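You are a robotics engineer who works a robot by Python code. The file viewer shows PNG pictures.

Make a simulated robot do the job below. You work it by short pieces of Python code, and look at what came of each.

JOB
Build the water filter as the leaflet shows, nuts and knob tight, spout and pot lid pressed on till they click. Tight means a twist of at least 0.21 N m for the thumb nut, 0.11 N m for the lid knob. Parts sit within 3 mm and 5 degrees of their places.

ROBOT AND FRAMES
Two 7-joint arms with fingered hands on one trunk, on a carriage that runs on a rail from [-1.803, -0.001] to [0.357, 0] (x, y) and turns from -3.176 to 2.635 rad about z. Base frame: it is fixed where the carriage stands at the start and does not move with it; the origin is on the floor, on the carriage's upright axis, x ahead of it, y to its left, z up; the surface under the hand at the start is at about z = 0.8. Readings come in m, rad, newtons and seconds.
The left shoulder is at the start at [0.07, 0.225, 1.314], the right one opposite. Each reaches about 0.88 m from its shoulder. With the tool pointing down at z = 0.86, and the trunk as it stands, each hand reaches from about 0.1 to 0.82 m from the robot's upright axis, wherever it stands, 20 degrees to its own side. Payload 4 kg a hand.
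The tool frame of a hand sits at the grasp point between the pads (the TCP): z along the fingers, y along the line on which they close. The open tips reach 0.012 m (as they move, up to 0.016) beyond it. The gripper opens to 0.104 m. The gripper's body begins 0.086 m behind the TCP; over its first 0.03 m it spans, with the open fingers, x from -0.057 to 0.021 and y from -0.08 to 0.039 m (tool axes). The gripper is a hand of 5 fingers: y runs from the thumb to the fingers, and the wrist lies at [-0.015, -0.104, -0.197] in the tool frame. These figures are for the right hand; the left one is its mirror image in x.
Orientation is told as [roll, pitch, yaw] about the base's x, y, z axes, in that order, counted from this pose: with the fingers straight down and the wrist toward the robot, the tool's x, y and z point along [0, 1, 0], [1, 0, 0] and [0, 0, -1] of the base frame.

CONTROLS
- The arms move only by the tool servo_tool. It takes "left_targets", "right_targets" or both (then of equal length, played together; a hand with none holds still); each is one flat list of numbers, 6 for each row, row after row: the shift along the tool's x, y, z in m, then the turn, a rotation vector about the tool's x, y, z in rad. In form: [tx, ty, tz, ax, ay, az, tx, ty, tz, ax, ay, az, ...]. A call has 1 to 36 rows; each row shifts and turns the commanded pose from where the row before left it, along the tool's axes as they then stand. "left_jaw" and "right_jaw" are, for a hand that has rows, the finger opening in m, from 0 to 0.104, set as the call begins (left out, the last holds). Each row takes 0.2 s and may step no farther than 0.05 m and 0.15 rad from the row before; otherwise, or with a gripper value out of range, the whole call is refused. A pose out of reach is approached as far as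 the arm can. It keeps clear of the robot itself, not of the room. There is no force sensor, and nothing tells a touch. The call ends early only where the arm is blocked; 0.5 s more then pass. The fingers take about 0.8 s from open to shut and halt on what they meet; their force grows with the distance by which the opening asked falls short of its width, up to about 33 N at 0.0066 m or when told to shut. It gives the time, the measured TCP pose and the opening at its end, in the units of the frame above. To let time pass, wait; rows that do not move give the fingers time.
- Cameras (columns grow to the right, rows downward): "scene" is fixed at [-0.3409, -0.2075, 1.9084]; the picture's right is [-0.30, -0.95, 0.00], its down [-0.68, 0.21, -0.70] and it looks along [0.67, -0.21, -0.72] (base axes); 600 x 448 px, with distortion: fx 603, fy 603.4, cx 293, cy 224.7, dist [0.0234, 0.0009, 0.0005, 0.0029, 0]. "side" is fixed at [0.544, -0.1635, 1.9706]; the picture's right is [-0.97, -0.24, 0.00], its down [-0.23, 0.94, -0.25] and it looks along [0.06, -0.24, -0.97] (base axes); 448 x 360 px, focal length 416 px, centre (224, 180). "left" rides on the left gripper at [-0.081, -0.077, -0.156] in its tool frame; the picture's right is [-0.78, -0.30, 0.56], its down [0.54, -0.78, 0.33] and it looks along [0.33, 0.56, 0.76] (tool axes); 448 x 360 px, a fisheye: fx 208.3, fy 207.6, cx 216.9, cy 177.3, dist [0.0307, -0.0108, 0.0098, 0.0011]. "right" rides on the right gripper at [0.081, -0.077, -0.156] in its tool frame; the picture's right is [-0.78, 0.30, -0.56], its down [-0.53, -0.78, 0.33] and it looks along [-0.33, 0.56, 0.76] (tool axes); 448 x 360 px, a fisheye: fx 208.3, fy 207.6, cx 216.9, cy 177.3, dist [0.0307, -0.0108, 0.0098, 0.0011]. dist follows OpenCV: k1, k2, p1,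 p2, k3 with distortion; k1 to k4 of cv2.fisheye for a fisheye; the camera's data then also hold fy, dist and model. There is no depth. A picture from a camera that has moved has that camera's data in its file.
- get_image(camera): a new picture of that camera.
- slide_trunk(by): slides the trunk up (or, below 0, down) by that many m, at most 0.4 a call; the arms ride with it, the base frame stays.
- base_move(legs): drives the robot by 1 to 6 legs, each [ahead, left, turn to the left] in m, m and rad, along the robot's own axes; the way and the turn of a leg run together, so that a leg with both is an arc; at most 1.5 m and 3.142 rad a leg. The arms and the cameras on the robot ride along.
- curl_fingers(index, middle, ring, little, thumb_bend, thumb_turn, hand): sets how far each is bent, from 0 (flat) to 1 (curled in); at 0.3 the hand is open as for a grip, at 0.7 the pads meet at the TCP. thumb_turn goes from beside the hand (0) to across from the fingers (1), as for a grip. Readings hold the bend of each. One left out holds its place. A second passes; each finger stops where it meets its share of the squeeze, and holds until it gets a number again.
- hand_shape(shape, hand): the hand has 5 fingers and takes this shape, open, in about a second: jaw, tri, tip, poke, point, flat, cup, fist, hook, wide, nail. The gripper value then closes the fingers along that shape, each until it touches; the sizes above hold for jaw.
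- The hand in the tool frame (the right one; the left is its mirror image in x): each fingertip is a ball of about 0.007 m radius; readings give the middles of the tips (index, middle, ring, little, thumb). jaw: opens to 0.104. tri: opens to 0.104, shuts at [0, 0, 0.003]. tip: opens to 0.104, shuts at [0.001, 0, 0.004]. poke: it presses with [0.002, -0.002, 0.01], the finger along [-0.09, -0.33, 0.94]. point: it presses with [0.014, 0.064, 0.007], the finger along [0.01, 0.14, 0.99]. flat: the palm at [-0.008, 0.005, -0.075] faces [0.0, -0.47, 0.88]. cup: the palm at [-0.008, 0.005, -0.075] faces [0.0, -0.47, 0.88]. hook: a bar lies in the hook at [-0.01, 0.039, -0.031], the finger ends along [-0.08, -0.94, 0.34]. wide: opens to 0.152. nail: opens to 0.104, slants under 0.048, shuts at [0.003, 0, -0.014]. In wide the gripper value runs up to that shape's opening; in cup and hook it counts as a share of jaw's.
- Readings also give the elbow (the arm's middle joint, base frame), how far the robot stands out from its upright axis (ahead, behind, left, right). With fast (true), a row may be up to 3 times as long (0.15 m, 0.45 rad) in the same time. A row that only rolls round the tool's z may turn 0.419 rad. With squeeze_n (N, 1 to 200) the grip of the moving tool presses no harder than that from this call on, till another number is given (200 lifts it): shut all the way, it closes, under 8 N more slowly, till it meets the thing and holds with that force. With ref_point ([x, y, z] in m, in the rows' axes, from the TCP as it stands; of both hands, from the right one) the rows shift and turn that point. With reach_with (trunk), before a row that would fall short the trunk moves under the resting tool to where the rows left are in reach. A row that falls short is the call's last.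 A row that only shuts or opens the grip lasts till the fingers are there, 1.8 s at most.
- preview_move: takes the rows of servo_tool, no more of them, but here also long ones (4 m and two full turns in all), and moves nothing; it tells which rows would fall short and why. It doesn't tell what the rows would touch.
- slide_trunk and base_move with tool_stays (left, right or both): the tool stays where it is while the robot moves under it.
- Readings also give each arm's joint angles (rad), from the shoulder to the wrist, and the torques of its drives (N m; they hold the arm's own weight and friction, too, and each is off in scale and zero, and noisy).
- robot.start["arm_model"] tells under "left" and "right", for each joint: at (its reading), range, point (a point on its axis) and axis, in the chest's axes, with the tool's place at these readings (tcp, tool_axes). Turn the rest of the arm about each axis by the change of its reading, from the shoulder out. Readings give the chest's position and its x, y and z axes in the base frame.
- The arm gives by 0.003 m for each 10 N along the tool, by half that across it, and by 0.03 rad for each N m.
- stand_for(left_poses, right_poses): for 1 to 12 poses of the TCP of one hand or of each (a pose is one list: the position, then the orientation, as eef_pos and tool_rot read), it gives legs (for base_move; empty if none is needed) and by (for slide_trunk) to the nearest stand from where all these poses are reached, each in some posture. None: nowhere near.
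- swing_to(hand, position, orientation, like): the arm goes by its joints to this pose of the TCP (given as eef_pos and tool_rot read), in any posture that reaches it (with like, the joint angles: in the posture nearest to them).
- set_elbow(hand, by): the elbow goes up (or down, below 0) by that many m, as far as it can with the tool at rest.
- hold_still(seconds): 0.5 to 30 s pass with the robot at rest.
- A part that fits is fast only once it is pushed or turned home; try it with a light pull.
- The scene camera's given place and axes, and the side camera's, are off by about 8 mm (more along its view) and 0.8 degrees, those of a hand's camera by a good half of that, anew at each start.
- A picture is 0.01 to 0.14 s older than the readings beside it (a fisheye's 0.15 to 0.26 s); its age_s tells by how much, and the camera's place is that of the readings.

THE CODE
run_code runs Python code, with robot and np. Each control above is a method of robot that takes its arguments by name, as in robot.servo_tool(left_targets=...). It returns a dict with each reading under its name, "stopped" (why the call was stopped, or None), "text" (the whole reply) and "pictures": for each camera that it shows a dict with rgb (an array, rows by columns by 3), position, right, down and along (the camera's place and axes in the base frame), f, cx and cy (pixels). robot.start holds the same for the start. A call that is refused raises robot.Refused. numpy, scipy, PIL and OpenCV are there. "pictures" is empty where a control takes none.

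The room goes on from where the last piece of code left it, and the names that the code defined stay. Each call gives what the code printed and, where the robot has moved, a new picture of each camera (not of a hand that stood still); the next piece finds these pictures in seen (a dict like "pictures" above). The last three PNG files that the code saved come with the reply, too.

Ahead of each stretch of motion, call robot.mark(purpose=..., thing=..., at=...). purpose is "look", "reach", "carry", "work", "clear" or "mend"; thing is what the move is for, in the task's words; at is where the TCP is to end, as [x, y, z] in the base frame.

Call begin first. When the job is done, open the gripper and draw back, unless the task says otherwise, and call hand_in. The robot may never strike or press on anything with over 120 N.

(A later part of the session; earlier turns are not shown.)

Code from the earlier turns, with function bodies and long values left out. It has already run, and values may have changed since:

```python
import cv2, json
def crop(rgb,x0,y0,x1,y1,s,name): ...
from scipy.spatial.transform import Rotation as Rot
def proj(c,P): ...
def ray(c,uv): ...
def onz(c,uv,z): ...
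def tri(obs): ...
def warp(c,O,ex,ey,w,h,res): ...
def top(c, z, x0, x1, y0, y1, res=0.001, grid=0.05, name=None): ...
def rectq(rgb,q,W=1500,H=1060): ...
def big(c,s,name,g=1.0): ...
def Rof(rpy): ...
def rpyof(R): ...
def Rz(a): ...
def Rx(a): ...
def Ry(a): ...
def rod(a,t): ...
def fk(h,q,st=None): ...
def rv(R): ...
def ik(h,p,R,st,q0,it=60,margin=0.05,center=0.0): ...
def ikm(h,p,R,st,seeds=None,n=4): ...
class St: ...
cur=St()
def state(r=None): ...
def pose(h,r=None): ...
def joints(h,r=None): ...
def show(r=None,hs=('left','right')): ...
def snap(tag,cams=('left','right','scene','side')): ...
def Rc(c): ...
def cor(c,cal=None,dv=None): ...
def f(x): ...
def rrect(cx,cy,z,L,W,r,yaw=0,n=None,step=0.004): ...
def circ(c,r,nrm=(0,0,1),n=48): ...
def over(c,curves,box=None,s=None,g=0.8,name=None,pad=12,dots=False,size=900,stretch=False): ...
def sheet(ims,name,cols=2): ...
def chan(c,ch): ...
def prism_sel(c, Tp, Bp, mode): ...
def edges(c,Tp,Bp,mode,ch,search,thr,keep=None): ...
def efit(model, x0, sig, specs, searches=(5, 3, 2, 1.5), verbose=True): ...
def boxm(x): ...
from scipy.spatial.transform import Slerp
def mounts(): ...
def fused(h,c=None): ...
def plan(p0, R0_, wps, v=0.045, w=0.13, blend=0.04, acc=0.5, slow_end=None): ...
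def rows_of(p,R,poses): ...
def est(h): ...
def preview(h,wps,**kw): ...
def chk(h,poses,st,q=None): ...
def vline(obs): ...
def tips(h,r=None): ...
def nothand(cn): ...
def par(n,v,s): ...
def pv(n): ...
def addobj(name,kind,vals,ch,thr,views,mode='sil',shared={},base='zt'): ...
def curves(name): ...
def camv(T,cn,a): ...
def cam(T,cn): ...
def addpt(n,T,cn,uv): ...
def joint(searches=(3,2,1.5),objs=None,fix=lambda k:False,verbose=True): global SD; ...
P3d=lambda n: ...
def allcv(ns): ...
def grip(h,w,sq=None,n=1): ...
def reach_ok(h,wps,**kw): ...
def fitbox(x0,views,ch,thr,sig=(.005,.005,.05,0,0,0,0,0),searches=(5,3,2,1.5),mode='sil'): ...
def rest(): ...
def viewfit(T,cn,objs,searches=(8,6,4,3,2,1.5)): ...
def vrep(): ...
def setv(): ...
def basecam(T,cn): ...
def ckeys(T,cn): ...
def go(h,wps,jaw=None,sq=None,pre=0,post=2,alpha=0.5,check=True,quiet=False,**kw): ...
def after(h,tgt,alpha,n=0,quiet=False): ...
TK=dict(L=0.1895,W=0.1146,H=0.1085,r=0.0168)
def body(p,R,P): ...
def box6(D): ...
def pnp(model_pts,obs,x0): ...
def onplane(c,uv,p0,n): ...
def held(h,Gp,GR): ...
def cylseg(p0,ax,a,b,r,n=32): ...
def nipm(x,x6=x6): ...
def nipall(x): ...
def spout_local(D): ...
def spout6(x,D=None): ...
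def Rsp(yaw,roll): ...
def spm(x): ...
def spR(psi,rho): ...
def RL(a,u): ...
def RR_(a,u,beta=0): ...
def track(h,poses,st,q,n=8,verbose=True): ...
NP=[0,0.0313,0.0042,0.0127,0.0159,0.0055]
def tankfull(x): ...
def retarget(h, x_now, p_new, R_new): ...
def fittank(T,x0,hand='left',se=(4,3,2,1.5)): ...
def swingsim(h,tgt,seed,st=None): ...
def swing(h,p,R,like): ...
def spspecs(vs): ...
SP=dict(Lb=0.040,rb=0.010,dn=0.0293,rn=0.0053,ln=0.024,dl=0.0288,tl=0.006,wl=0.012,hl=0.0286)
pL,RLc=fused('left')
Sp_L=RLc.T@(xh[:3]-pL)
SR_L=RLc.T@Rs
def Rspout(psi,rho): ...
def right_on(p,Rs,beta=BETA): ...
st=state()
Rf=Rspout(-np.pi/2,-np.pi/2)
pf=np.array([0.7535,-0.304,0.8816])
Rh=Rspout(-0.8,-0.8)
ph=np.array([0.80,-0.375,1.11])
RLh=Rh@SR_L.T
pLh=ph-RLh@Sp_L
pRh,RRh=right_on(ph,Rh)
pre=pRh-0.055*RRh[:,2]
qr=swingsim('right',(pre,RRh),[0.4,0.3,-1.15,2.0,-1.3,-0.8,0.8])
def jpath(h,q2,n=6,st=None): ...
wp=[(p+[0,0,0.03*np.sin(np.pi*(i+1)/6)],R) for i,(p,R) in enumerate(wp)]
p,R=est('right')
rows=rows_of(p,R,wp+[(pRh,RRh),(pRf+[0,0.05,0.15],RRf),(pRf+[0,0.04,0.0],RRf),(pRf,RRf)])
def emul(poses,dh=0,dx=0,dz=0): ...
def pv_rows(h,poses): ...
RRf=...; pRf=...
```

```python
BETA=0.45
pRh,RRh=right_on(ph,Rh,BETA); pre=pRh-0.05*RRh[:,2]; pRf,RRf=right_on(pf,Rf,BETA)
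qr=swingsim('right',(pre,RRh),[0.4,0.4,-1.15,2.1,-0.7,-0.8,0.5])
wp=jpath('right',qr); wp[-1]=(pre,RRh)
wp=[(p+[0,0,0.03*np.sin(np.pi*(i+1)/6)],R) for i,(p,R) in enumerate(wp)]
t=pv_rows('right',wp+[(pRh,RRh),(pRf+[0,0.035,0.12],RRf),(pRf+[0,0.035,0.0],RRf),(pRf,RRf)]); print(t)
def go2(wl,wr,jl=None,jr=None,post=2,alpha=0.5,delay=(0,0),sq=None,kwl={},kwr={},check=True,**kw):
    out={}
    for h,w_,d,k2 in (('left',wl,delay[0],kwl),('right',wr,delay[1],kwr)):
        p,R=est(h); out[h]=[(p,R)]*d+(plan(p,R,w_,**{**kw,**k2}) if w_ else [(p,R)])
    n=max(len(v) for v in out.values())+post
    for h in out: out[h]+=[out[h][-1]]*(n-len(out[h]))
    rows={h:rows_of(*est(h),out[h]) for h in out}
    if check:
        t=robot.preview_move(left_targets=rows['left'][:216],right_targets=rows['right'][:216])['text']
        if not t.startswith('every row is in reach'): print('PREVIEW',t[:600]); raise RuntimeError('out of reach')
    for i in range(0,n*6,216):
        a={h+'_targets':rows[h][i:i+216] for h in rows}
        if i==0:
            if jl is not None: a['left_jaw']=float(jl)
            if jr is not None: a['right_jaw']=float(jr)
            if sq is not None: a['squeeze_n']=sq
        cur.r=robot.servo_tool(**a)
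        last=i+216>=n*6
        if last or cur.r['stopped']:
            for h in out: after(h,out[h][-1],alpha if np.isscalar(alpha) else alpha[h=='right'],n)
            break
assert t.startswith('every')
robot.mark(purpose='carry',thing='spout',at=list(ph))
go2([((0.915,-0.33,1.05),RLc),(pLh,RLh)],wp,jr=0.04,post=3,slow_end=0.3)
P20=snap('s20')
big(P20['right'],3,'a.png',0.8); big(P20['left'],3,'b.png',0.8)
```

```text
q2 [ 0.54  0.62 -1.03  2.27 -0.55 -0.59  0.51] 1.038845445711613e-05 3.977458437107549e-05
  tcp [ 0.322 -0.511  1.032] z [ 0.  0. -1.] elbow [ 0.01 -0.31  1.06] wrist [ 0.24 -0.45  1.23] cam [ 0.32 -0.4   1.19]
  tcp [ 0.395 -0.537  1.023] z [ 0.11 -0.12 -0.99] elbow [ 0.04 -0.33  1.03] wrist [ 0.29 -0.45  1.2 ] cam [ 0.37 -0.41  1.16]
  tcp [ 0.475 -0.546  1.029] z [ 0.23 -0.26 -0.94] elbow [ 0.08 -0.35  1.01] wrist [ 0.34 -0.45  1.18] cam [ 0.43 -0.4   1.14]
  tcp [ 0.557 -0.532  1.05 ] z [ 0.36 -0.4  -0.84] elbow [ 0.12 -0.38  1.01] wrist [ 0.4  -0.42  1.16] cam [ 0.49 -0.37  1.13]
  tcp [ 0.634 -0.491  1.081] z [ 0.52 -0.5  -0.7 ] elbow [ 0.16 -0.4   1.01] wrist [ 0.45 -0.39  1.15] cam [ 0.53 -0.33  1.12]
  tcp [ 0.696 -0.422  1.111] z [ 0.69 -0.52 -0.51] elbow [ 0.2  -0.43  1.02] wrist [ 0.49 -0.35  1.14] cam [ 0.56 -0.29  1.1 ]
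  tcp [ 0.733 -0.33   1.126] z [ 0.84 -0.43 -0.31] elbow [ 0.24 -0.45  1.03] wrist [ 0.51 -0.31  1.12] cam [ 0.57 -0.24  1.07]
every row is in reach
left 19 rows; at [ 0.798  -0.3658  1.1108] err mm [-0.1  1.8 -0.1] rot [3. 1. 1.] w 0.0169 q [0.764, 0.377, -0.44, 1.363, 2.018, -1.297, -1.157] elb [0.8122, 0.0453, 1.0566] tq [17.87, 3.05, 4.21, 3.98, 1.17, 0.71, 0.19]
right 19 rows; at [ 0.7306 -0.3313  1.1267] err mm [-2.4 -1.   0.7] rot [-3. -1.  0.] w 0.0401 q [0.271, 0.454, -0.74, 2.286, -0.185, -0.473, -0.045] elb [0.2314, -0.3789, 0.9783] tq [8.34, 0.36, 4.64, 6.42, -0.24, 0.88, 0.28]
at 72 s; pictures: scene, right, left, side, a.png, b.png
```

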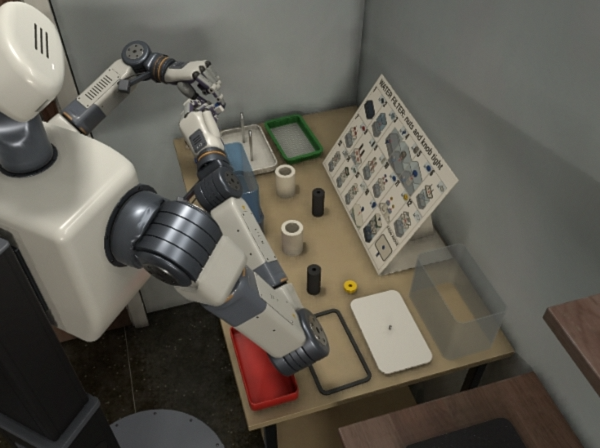

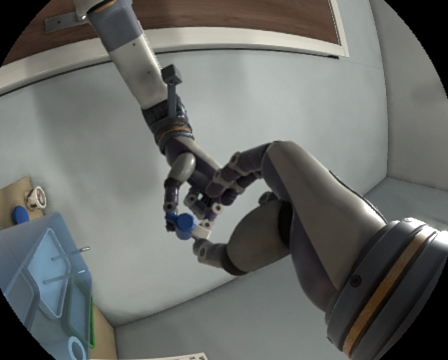

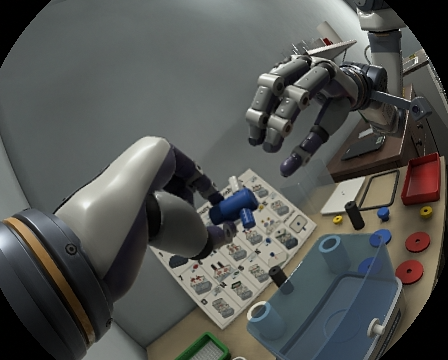

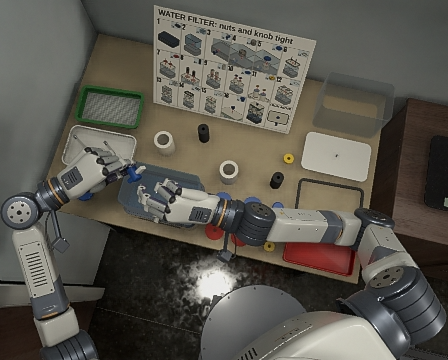

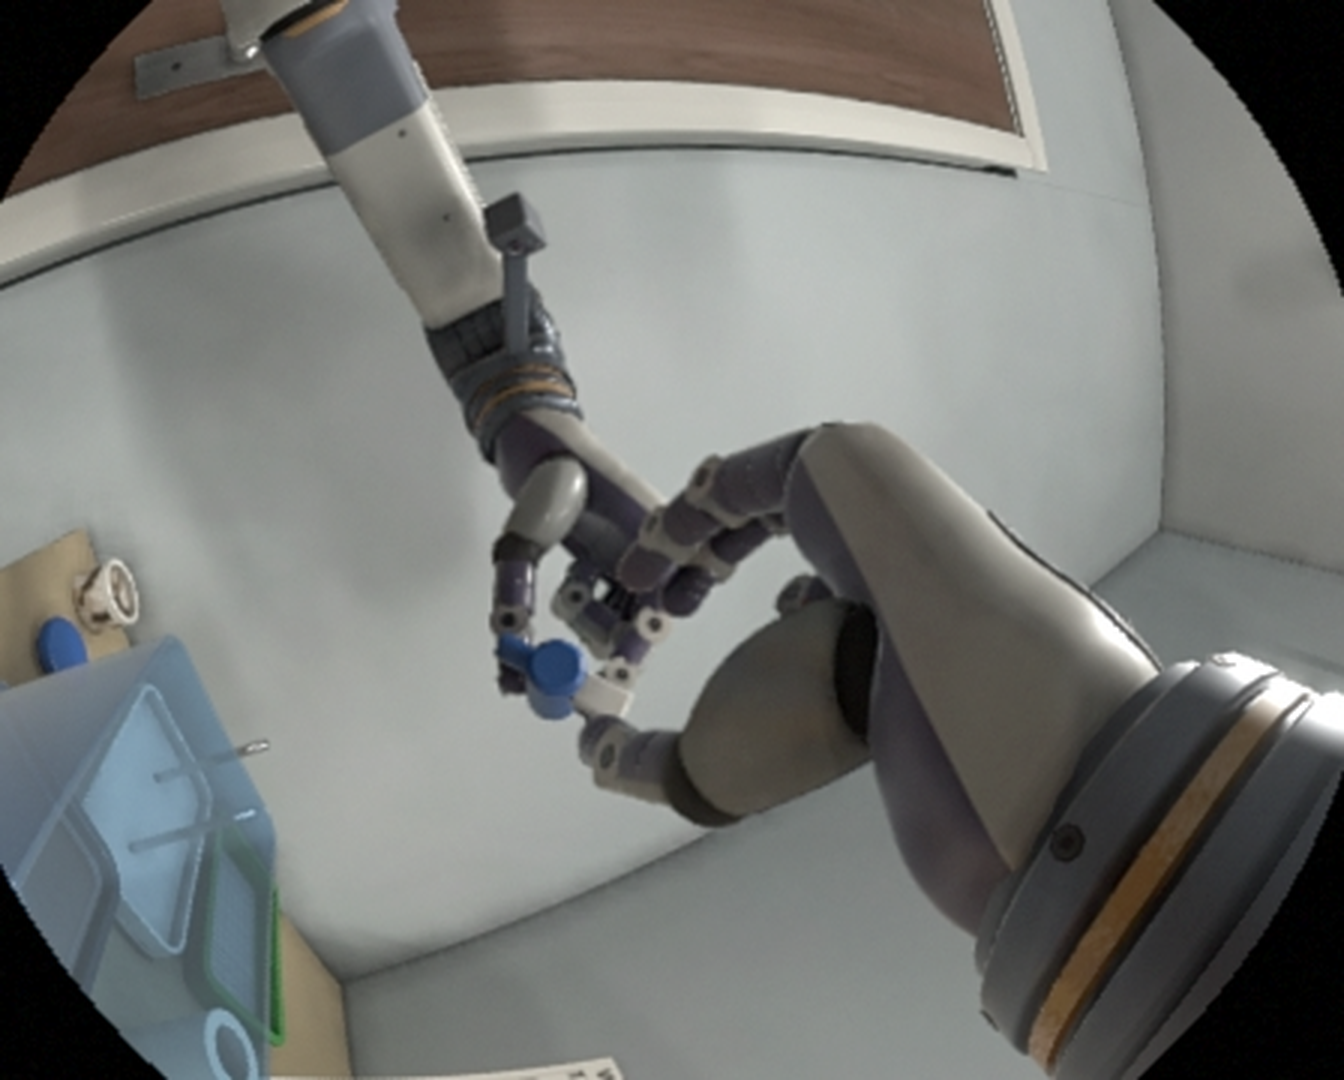

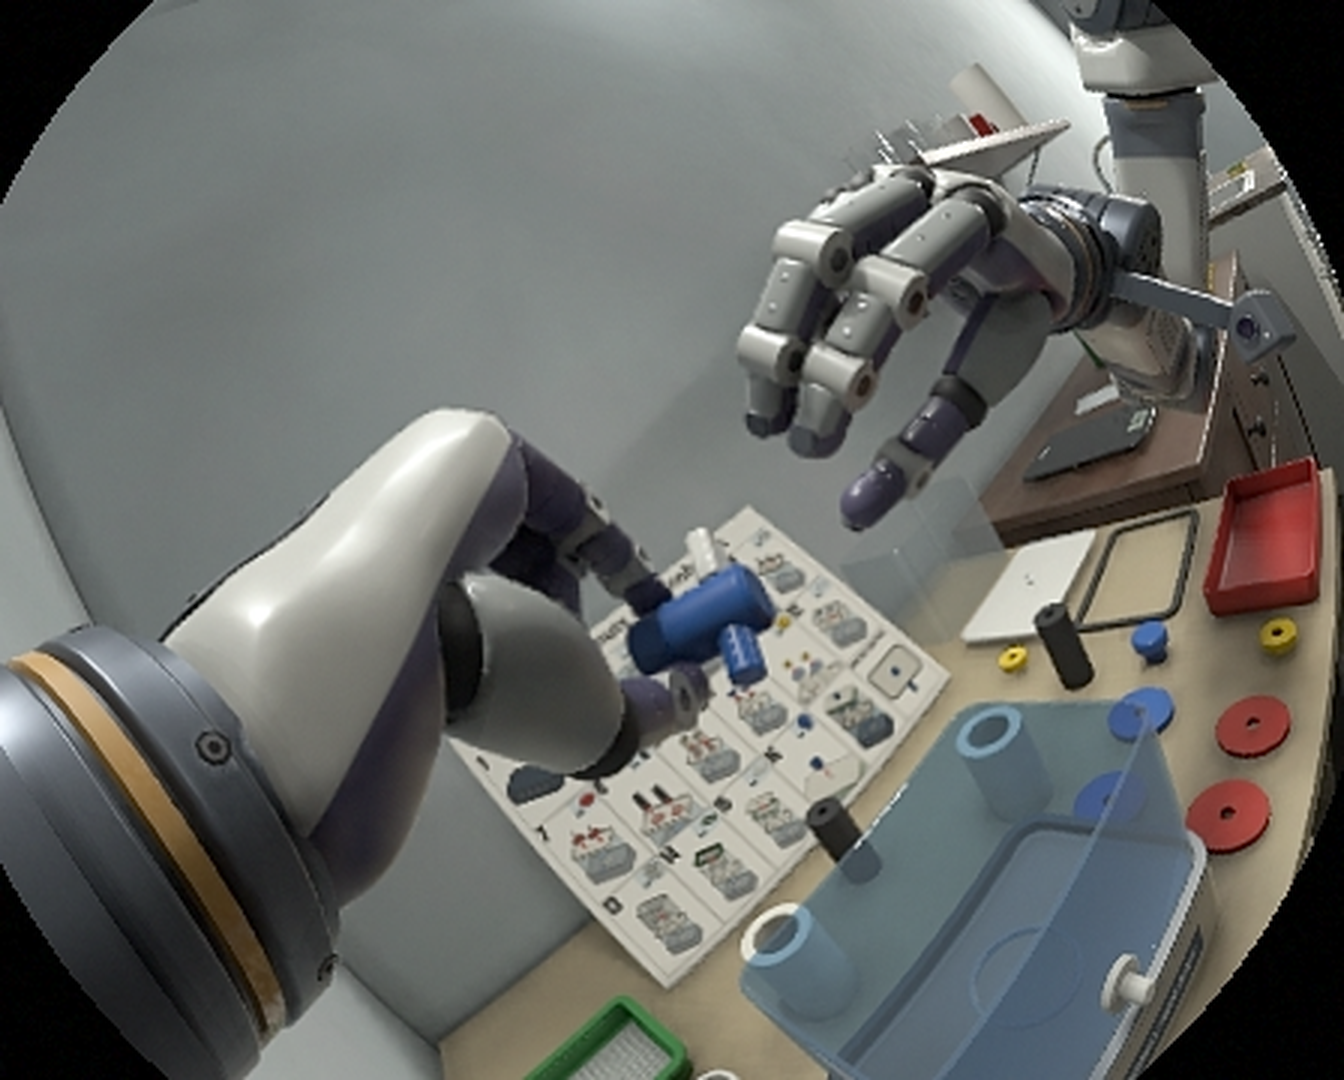

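```python
pL,RLc=fused('left'); x_=np.r_[pL+RLc@Sp_L,rv(RLc@SR_L)]
SP.update(wl=0.012,tl=0.005)
def spD(x): return spout6(x[:6],dict(zip(SP,x[6:])))
def spspecs(vs,parts='bnl'): return [(cam(T,k),p_,'sil',ch,th) for T,k in vs for p_,ch,th in [('b',(-1,-0.3,0.8),10),('n',(-1,-0.3,0.8),10),('l',(0.6,0.4,0),10)] if p_ in parts]
xh=efit(spD,np.r_[x_,list(SP.values())],[.002]*3+[.1]*3+[.001,.0003,.001,.0003,.001,.001,.0005,.002,.001],spspecs([('s20','left'),('s20','right')]),searches=(3,2,1.5))
print(1000*(xh[:3]-x_[:3]),rv(Rot.from_rotvec(xh[3:6]).as_matrix()@Rot.from_rotvec(x_[3:6]).as_matrix().T))
cv=[a for v in spD(xh).values() for a in v]
over(cam('s20','left'),cv+list(tips('right')),box=(190,100,320,240),s=8,name='a.png')
over(cam('s20','right'),cv+list(tips('right'))+list(tips('left')),box=(150,150,270,280),s=9,name='b.png')
```

```text
x [ 0.8002 -0.3743  1.1094  0.7968 -0.3231 -0.7193  0.0408  0.0101  0.0298  0.0053  0.0242  0.0291  0.0051  0.0099  0.0287] 
sd [0.0003 0.0004 0.0003 0.02   0.0112 0.0147 0.0004 0.0002 0.0005 0.0002 0.0003 0.0005 0.0004 0.0008 0.0007] 
 [('s20', 'left', 'b', 38, 0.38), ('s20', 'left', 'n', 14, 0.16), ('s20', 'left', 'l', 29, 0.08), ('s20', 'right', 'b', 38, 0.14), ('s20', 'right', 'n', 13, 0.51), ('s20', 'right', 'l', 24, 0.93)]
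[ 0.2636 -1.0902 -0.4204] [ 0.0453 -0.0512  0.0319]
at 72 s; pictures: a.png, b.png
```

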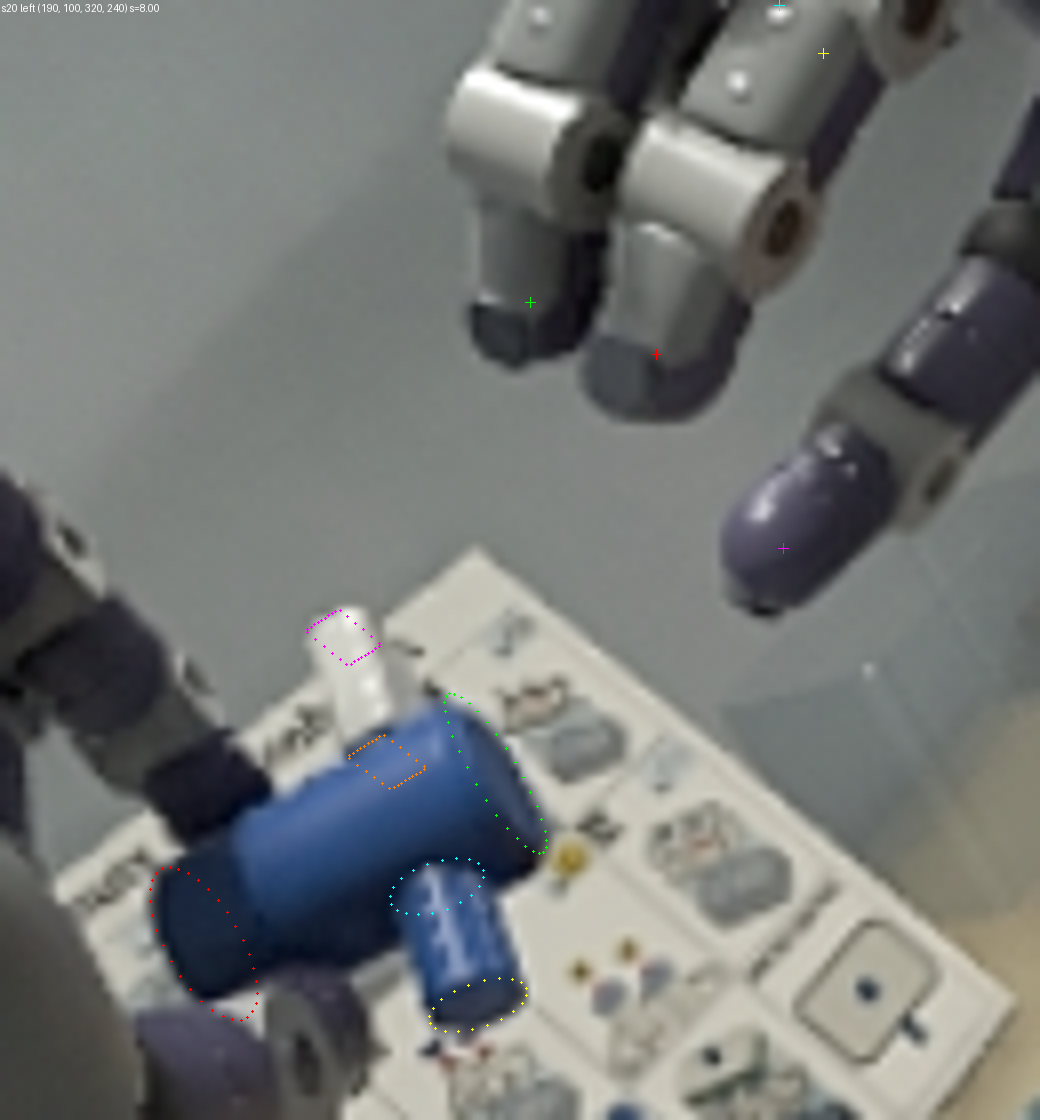

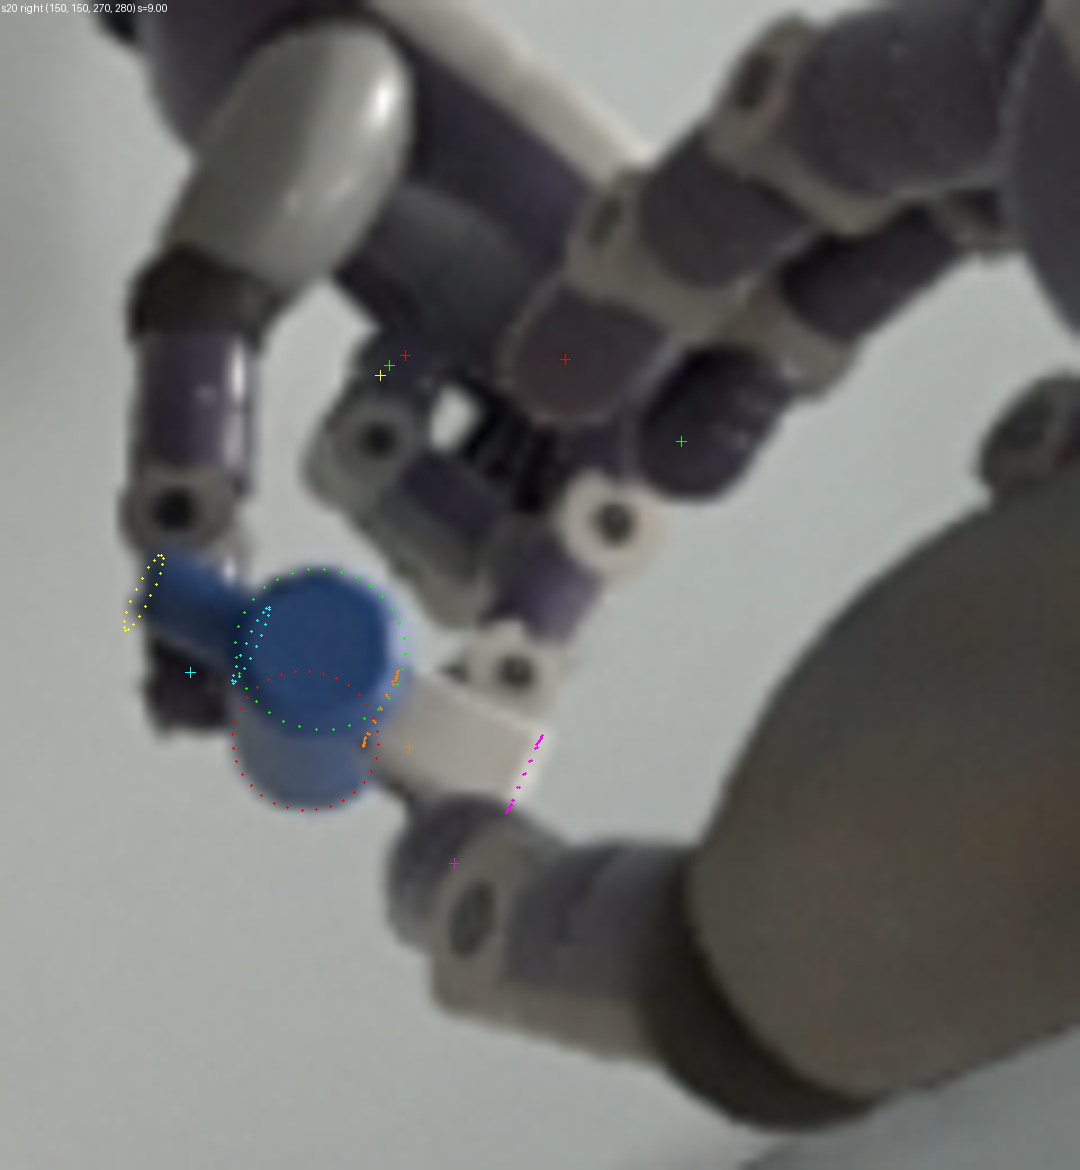

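```python
SP.update(Lb=0.0405,rb=0.0101,dn=0.0298,ln=0.0238,dl=0.029,tl=0.005,wl=0.012,hl=0.029)
Rs=Rot.from_rotvec(xh[3:6]).as_matrix()
pRh,RRh=right_on(xh[:3],Rs,BETA)
robot.mark(purpose='reach',thing='spout',at=list(pRh))
go('right',[(pRh-0.02*RRh[:,2],RRh),(pRh,RRh)],v=0.02,blend=0.008,post=3)
P21=snap('s21',['left','right'])
cv=[a for v in spout6(xh[:6]).values() for a in v]
over(cam('s21','left'),cv+list(tips('right')),box=(180,130,310,260),s=8,name='a.png')
over(cam('s21','right'),cv+list(tips('right')),box=(150,150,270,280),s=8,name='b.png')
print((tips('right')-xh[:3])@Rs)
```

```text
right 7 rows; at [ 0.7761 -0.3515  1.1084] err mm [ 1.4  0.8 -1.2] rot [-1.  3. -3.] w 0.0401 q [0.323, 0.387, -0.723, 2.08, -0.164, -0.291, -0.009] elb [0.2613, -0.3764, 0.9739] tq [9.99, -0.83, 4.94, 6.6, -0.13, 0.88, 0.27]
[[-0.0336  0.0256 -0.0104]
 [-0.0251  0.0258  0.0047]
 [-0.0715 -0.0084  0.0452]
 [-0.0714 -0.0091  0.0582]
 [-0.0312 -0.0294 -0.0028]]
at 73 s; pictures: scene, right, side, a.png, b.png
```

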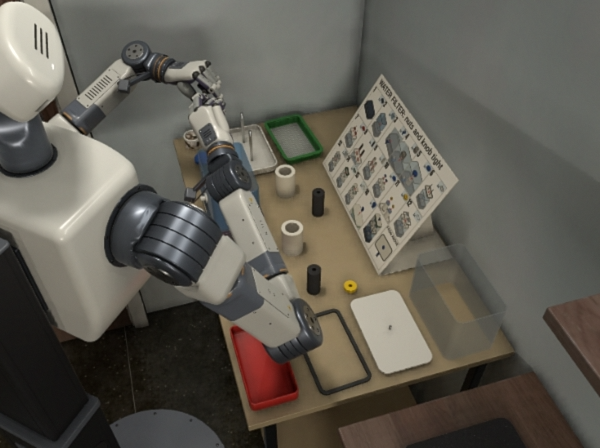

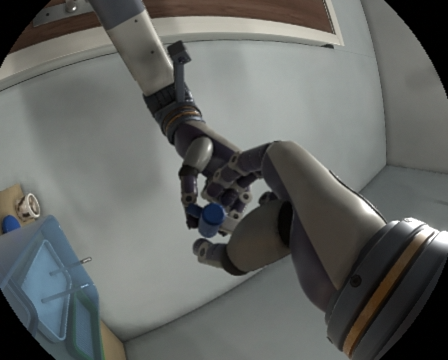

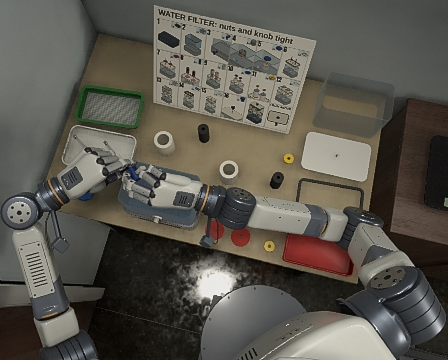

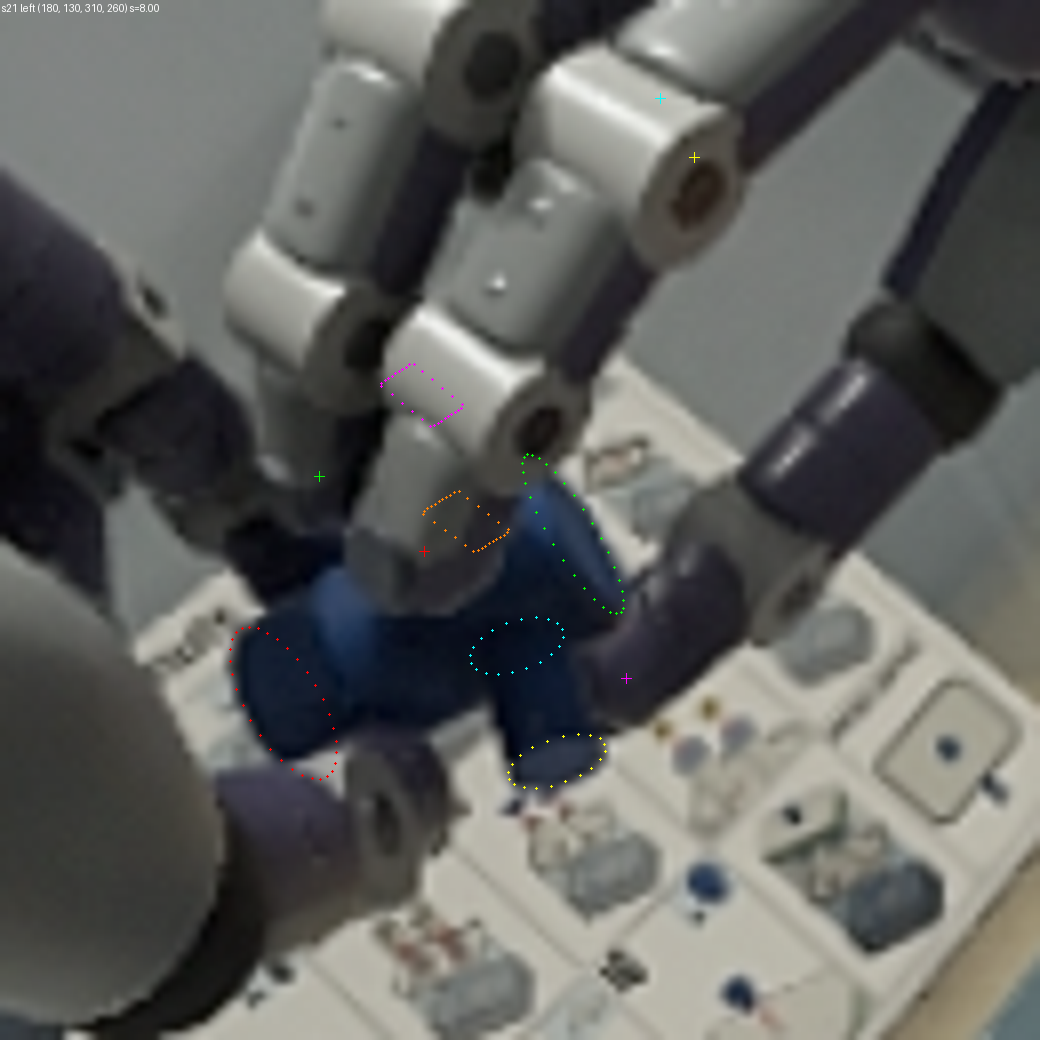

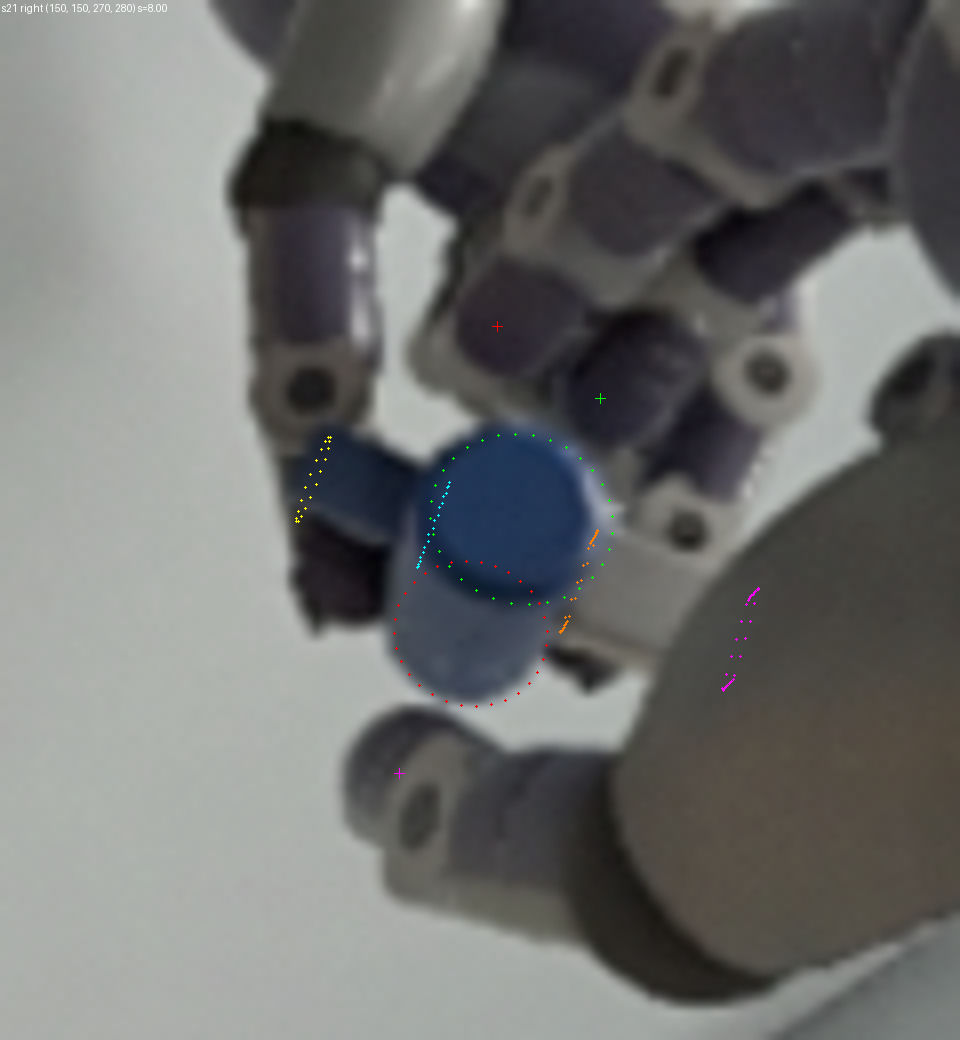

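```python
p,R=est('right')
go('right',[(p+0.0022*Rs[:,2]+0.001*Rs[:,1],R)],jaw=0.03,post=0,alpha=0,quiet=True)
grip('right',0.0,sq=26)
print((tips('right')-xh[:3])@Rs)
w=cur.r['right_gripper_width']
assert 0.010<w<0.024
grip('left',0.04)
P22=snap('s22',['left','right'])
print(cur.r['right_fingertips'],cur.r['right_gripper_width'])
over(cam('s22','left'),cv+list(tips('right')),box=(180,130,310,260),s=7,name='a.png',g=0.6)
over(cam('s22','right'),cv+list(tips('right')),box=(150,150,270,280),s=7,name='b.png')
```

```text
right grip w 0.015 tips [[0.009, 0.0152, 0.0044], [-0.0085, 0.0126, 0.0038], [-0.0254, -0.007, -0.0564], [-0.0357, -0.0088, -0.0641], [0.0006, -0.016, 0.0023]] bend [0.64, 0.65, 0.96, 0.98, 0.64, 1.0] pos [0.7742, -0.3533, 1.1108] None
[[-0.0332  0.0143 -0.007 ]
 [-0.0262  0.0118  0.009 ]
 [-0.073  -0.0076  0.0505]
 [-0.0755 -0.0094  0.0631]
 [-0.0315 -0.0168  0.0016]]
left grip w 0.0405 tips [[-0.0001, 0.0271, 0.0042], [0.0089, -0.0041, -0.0473], [0.0247, -0.0062, -0.0568], [0.0365, -0.0085, -0.0634], [-0.0012, -0.0276, 0.0039]] bend [0.54, 0.93, 0.96, 0.97, 0.55, 1.0] pos [0.7981, -0.3653, 1.1107] None
[[0.0088, 0.014, 0.0036], [-0.01, 0.0133, 0.0037], [-0.025, -0.0045, -0.0657], [-0.0371, -0.0059, -0.0712], [-0.0013, -0.0139, 0.0019]] 0.0124
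at 76 s; pictures: scene, right, left, side, a.png, b.png
```

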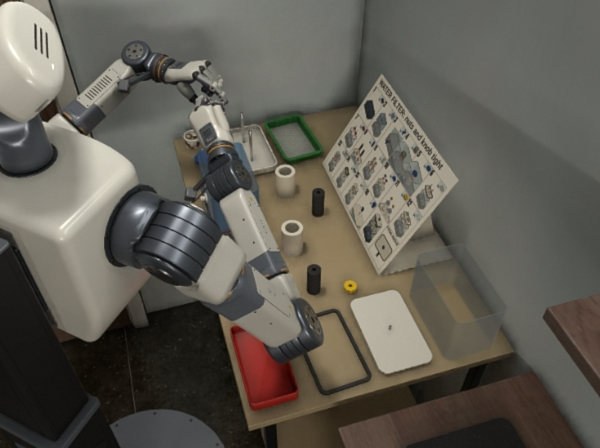

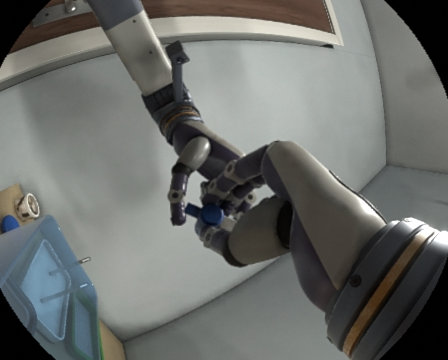

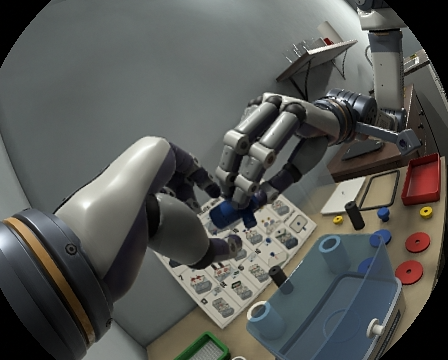

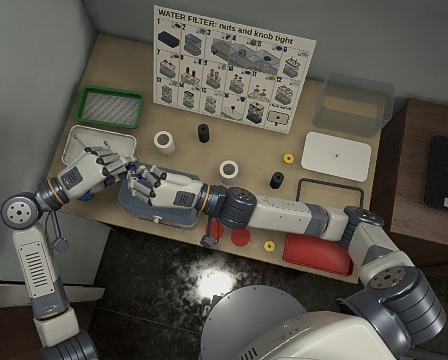

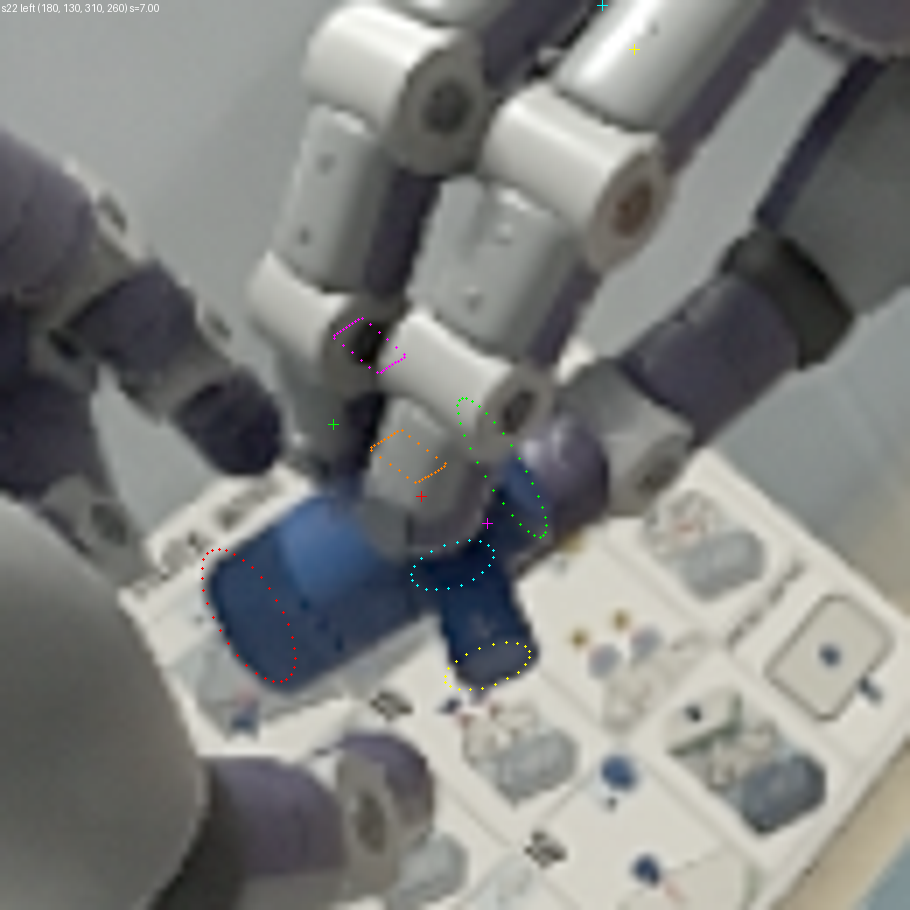

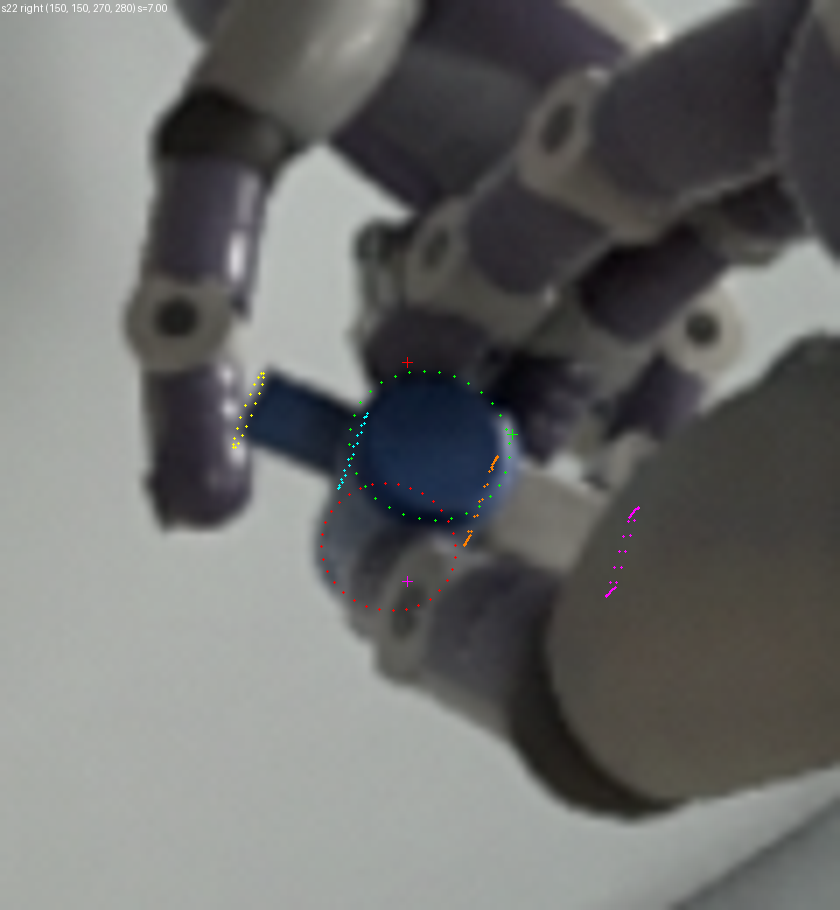

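```python
def polykeep(poly,inside=True):
    poly=np.float32(poly); return lambda P,q: np.array([(cv2.pointPolygonTest(poly,(float(a),float(b)),False)>0)==inside for a,b in q])
cl,cr=cam('s22','left'),cam('s22','right')
chb=(-1,-0.3,0.8)
kl=polykeep(np.array([(180,520),(340,480),(360,560),(470,600),(550,600),(550,720),(180,720)])/7+[180,130])
sp=[(cl,'b','sil','dark',10,kl),(cl,'n','sil','dark',10,kl),(cr,'n','sil','dark',10),(cr,'b','sil',chb,4,polykeep(np.array([(300,340),(540,340),(540,520),(350,520),(350,620),(300,620)])/7+[150,150])),(cr,'l','sil','lum',6,polykeep(np.array([(490,450),(590,470),(560,570),(470,560)])/7+[150,150]))]
xr=efit(spout6,xh[:6],[.002]*3+[.06]*3,sp,searches=(3,2,1.5))
pR,RRc=fused('right'); Rs=Rot.from_rotvec(xr[3:6]).as_matrix(); Sp_R=RRc.T@(xr[:3]-pR); SR_R=RRc.T@Rs; print(Sp_R,'\n',SR_R)
cv=[a for v in spout6(xr).values() for a in v]
sheet([over(cl,cv,box=(190,160,280,250),s=8,g=0.6),over(cr,cv,box=(170,170,260,260),s=8)],'a.png')
TC=np.array([pv('tank3.x'),pv('tank3.y'),pv('tank3.z0')]); xk=np.r_[TC,0,0,pv('tank3.yaw')]
pn=TC+Rz(xk[5])@[0,TK['W']/2+NP[4],NP[1]]; print('nipple tip',pn)
Rf=Rz(xk[5])@Rspout(-np.pi/2,-np.pi/2); RRf=Rf@SR_R.T
def rpose(gap): return pn+[0,gap,0]-RRf@Sp_R,RRf
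pL,RLc=est('left'); aa=Rs[:,0]
Rb=Rx(-0.25)@Rof([0,0,-np.pi/2]); pb=np.array([TC[0],TC[1]-TK['W']/2+0.0015,0.938]); print(Rb[:,2])
wl=[(pL+0.035*aa+[0,0,0.005],RLc),(pL+0.06*aa+[0,-0.01,0.0],Slerp([0,1],Rot.from_matrix([RLc,Rb]))(0.25).as_matrix()),(pb+[0.02,0,0.12],Rb),(pb+[0,0,0.05],Rb),(pb,Rb)]
pr,Rr=est('right')
wr=[(pr-0.03*aa,Rr),(rpose(0.012)[0]+[0,0,0.14],RRf),(rpose(0.010)[0]+[0,0,0.05],RRf),rpose(0.008)]
print(pv_rows('right',wr+[rpose(-0.018)])); print(pv_rows('left',wl))
```

```text
x [ 0.8007 -0.374   1.1078  0.8664 -0.2786 -0.7027] 
sd [0.0003 0.0003 0.0003 0.0166 0.0138 0.0157] 
 [('s22', 'left', 'b', 25, 0.29), ('s22', 'left', 'n', 14, 0.69), ('s22', 'right', 'n', 16, 0.2), ('s22', 'right', 'b', 33, 0.36), ('s22', 'right', 'l', 10, 0.64)]
[-0.0102  0.      0.0321] 
 [[-0.375  -0.0527 -0.9255]
 [-0.0125  0.9986 -0.0518]
 [ 0.9269 -0.0079 -0.3752]]
nipple tip [ 0.7533 -0.2923  0.8816]
[ 0.     -0.2474 -0.9689]
every row is in reach
left hand would fall short: row 4, 5 (row 4: the arm would meet the other arm; short by 0.058 m and 0.0 rad; another posture of the arm reaches the last pose; with reach_
at 76 s; pictures: scene, side, a.png
```

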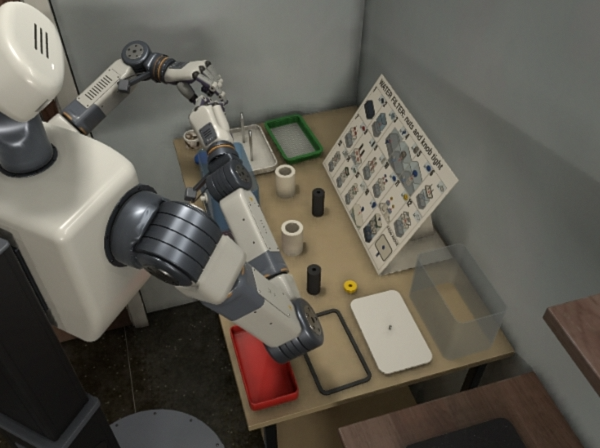

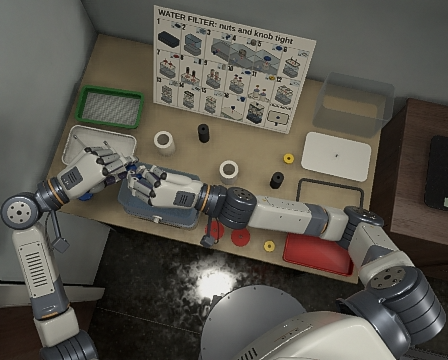

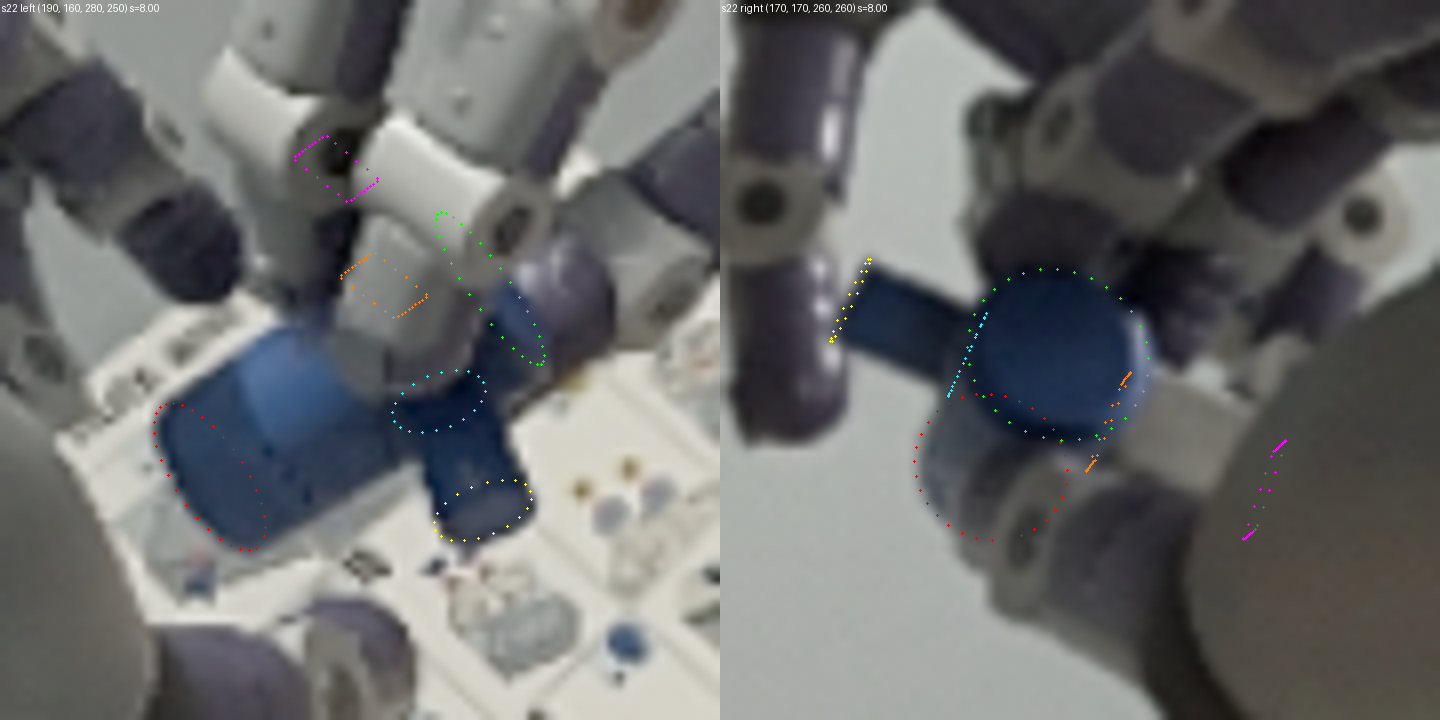

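```python
robot.mark(purpose='carry',thing='spout',at=list(rpose(-0.0117)[0]))
wl=[(pL+0.04*aa+[0,0,0.005],RLc),(pL+0.075*aa+[0,-0.01,0.0],Slerp([0,1],Rot.from_matrix([RLc,Rb]))(0.3).as_matrix()),(pb+[0.03,0,0.12],Rb),(pb+[0,0,0.045],Rb),(pb,Rb)]
go2(wl,wr,jl=0.03,post=3,kwl=dict(v=0.035,w=0.10,blend=0.02,slow_end=0.3),kwr=dict(v=0.04,w=0.12,blend=0.02,slow_end=0.3))
P23=snap('s23')
pR,RRc=fused('right'); xr=np.r_[pR+RRc@Sp_R,rv(RRc@SR_R)]
M=tankfull(xk); cv=list(spout6(xr)['b'])+list(spout6(xr)['n'])+list(M['n'])+list(M['f'])+list(spout6(xr)['l'])
sheet([over(cam('s23',k),cv,size=800,pad=18,g=0.7) for k in ['left','right']],'a.png')
over(cam('s23','left'),list(M['b'])+list(tips('left')),box=(0,0,448,360),s=3,name='b.png')
```

```text
left 20 rows; at [ 0.7541 -0.4225  0.9376] err mm [ 0.6 -1.2 -0.4] rot [-1.  5. -0.] w 0.029 q [0.761, 0.382, -0.998, 1.665, 0.682, -0.895, 0.201] elb [0.8054, 0.0416, 1.0465] tq [16.35, -0.42, 5.96, 3.39, -0.12, 1.0, 0.21]
right 20 rows; at [ 0.753  -0.2511  0.885 ] err mm [ 0.1 -0.4  0.8] rot [-0. -1. -3.] w 0.0123 q [0.571, -0.091, -1.553, 1.482, -0.663, -1.693, 0.229] elb [0.4229, -0.2994, 0.9917] tq [9.92, -7.7, 4.77, 6.18, -1.08, -0.01, 0.22]
at 81 s; pictures: scene, right, left, side, a.png, b.png
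```

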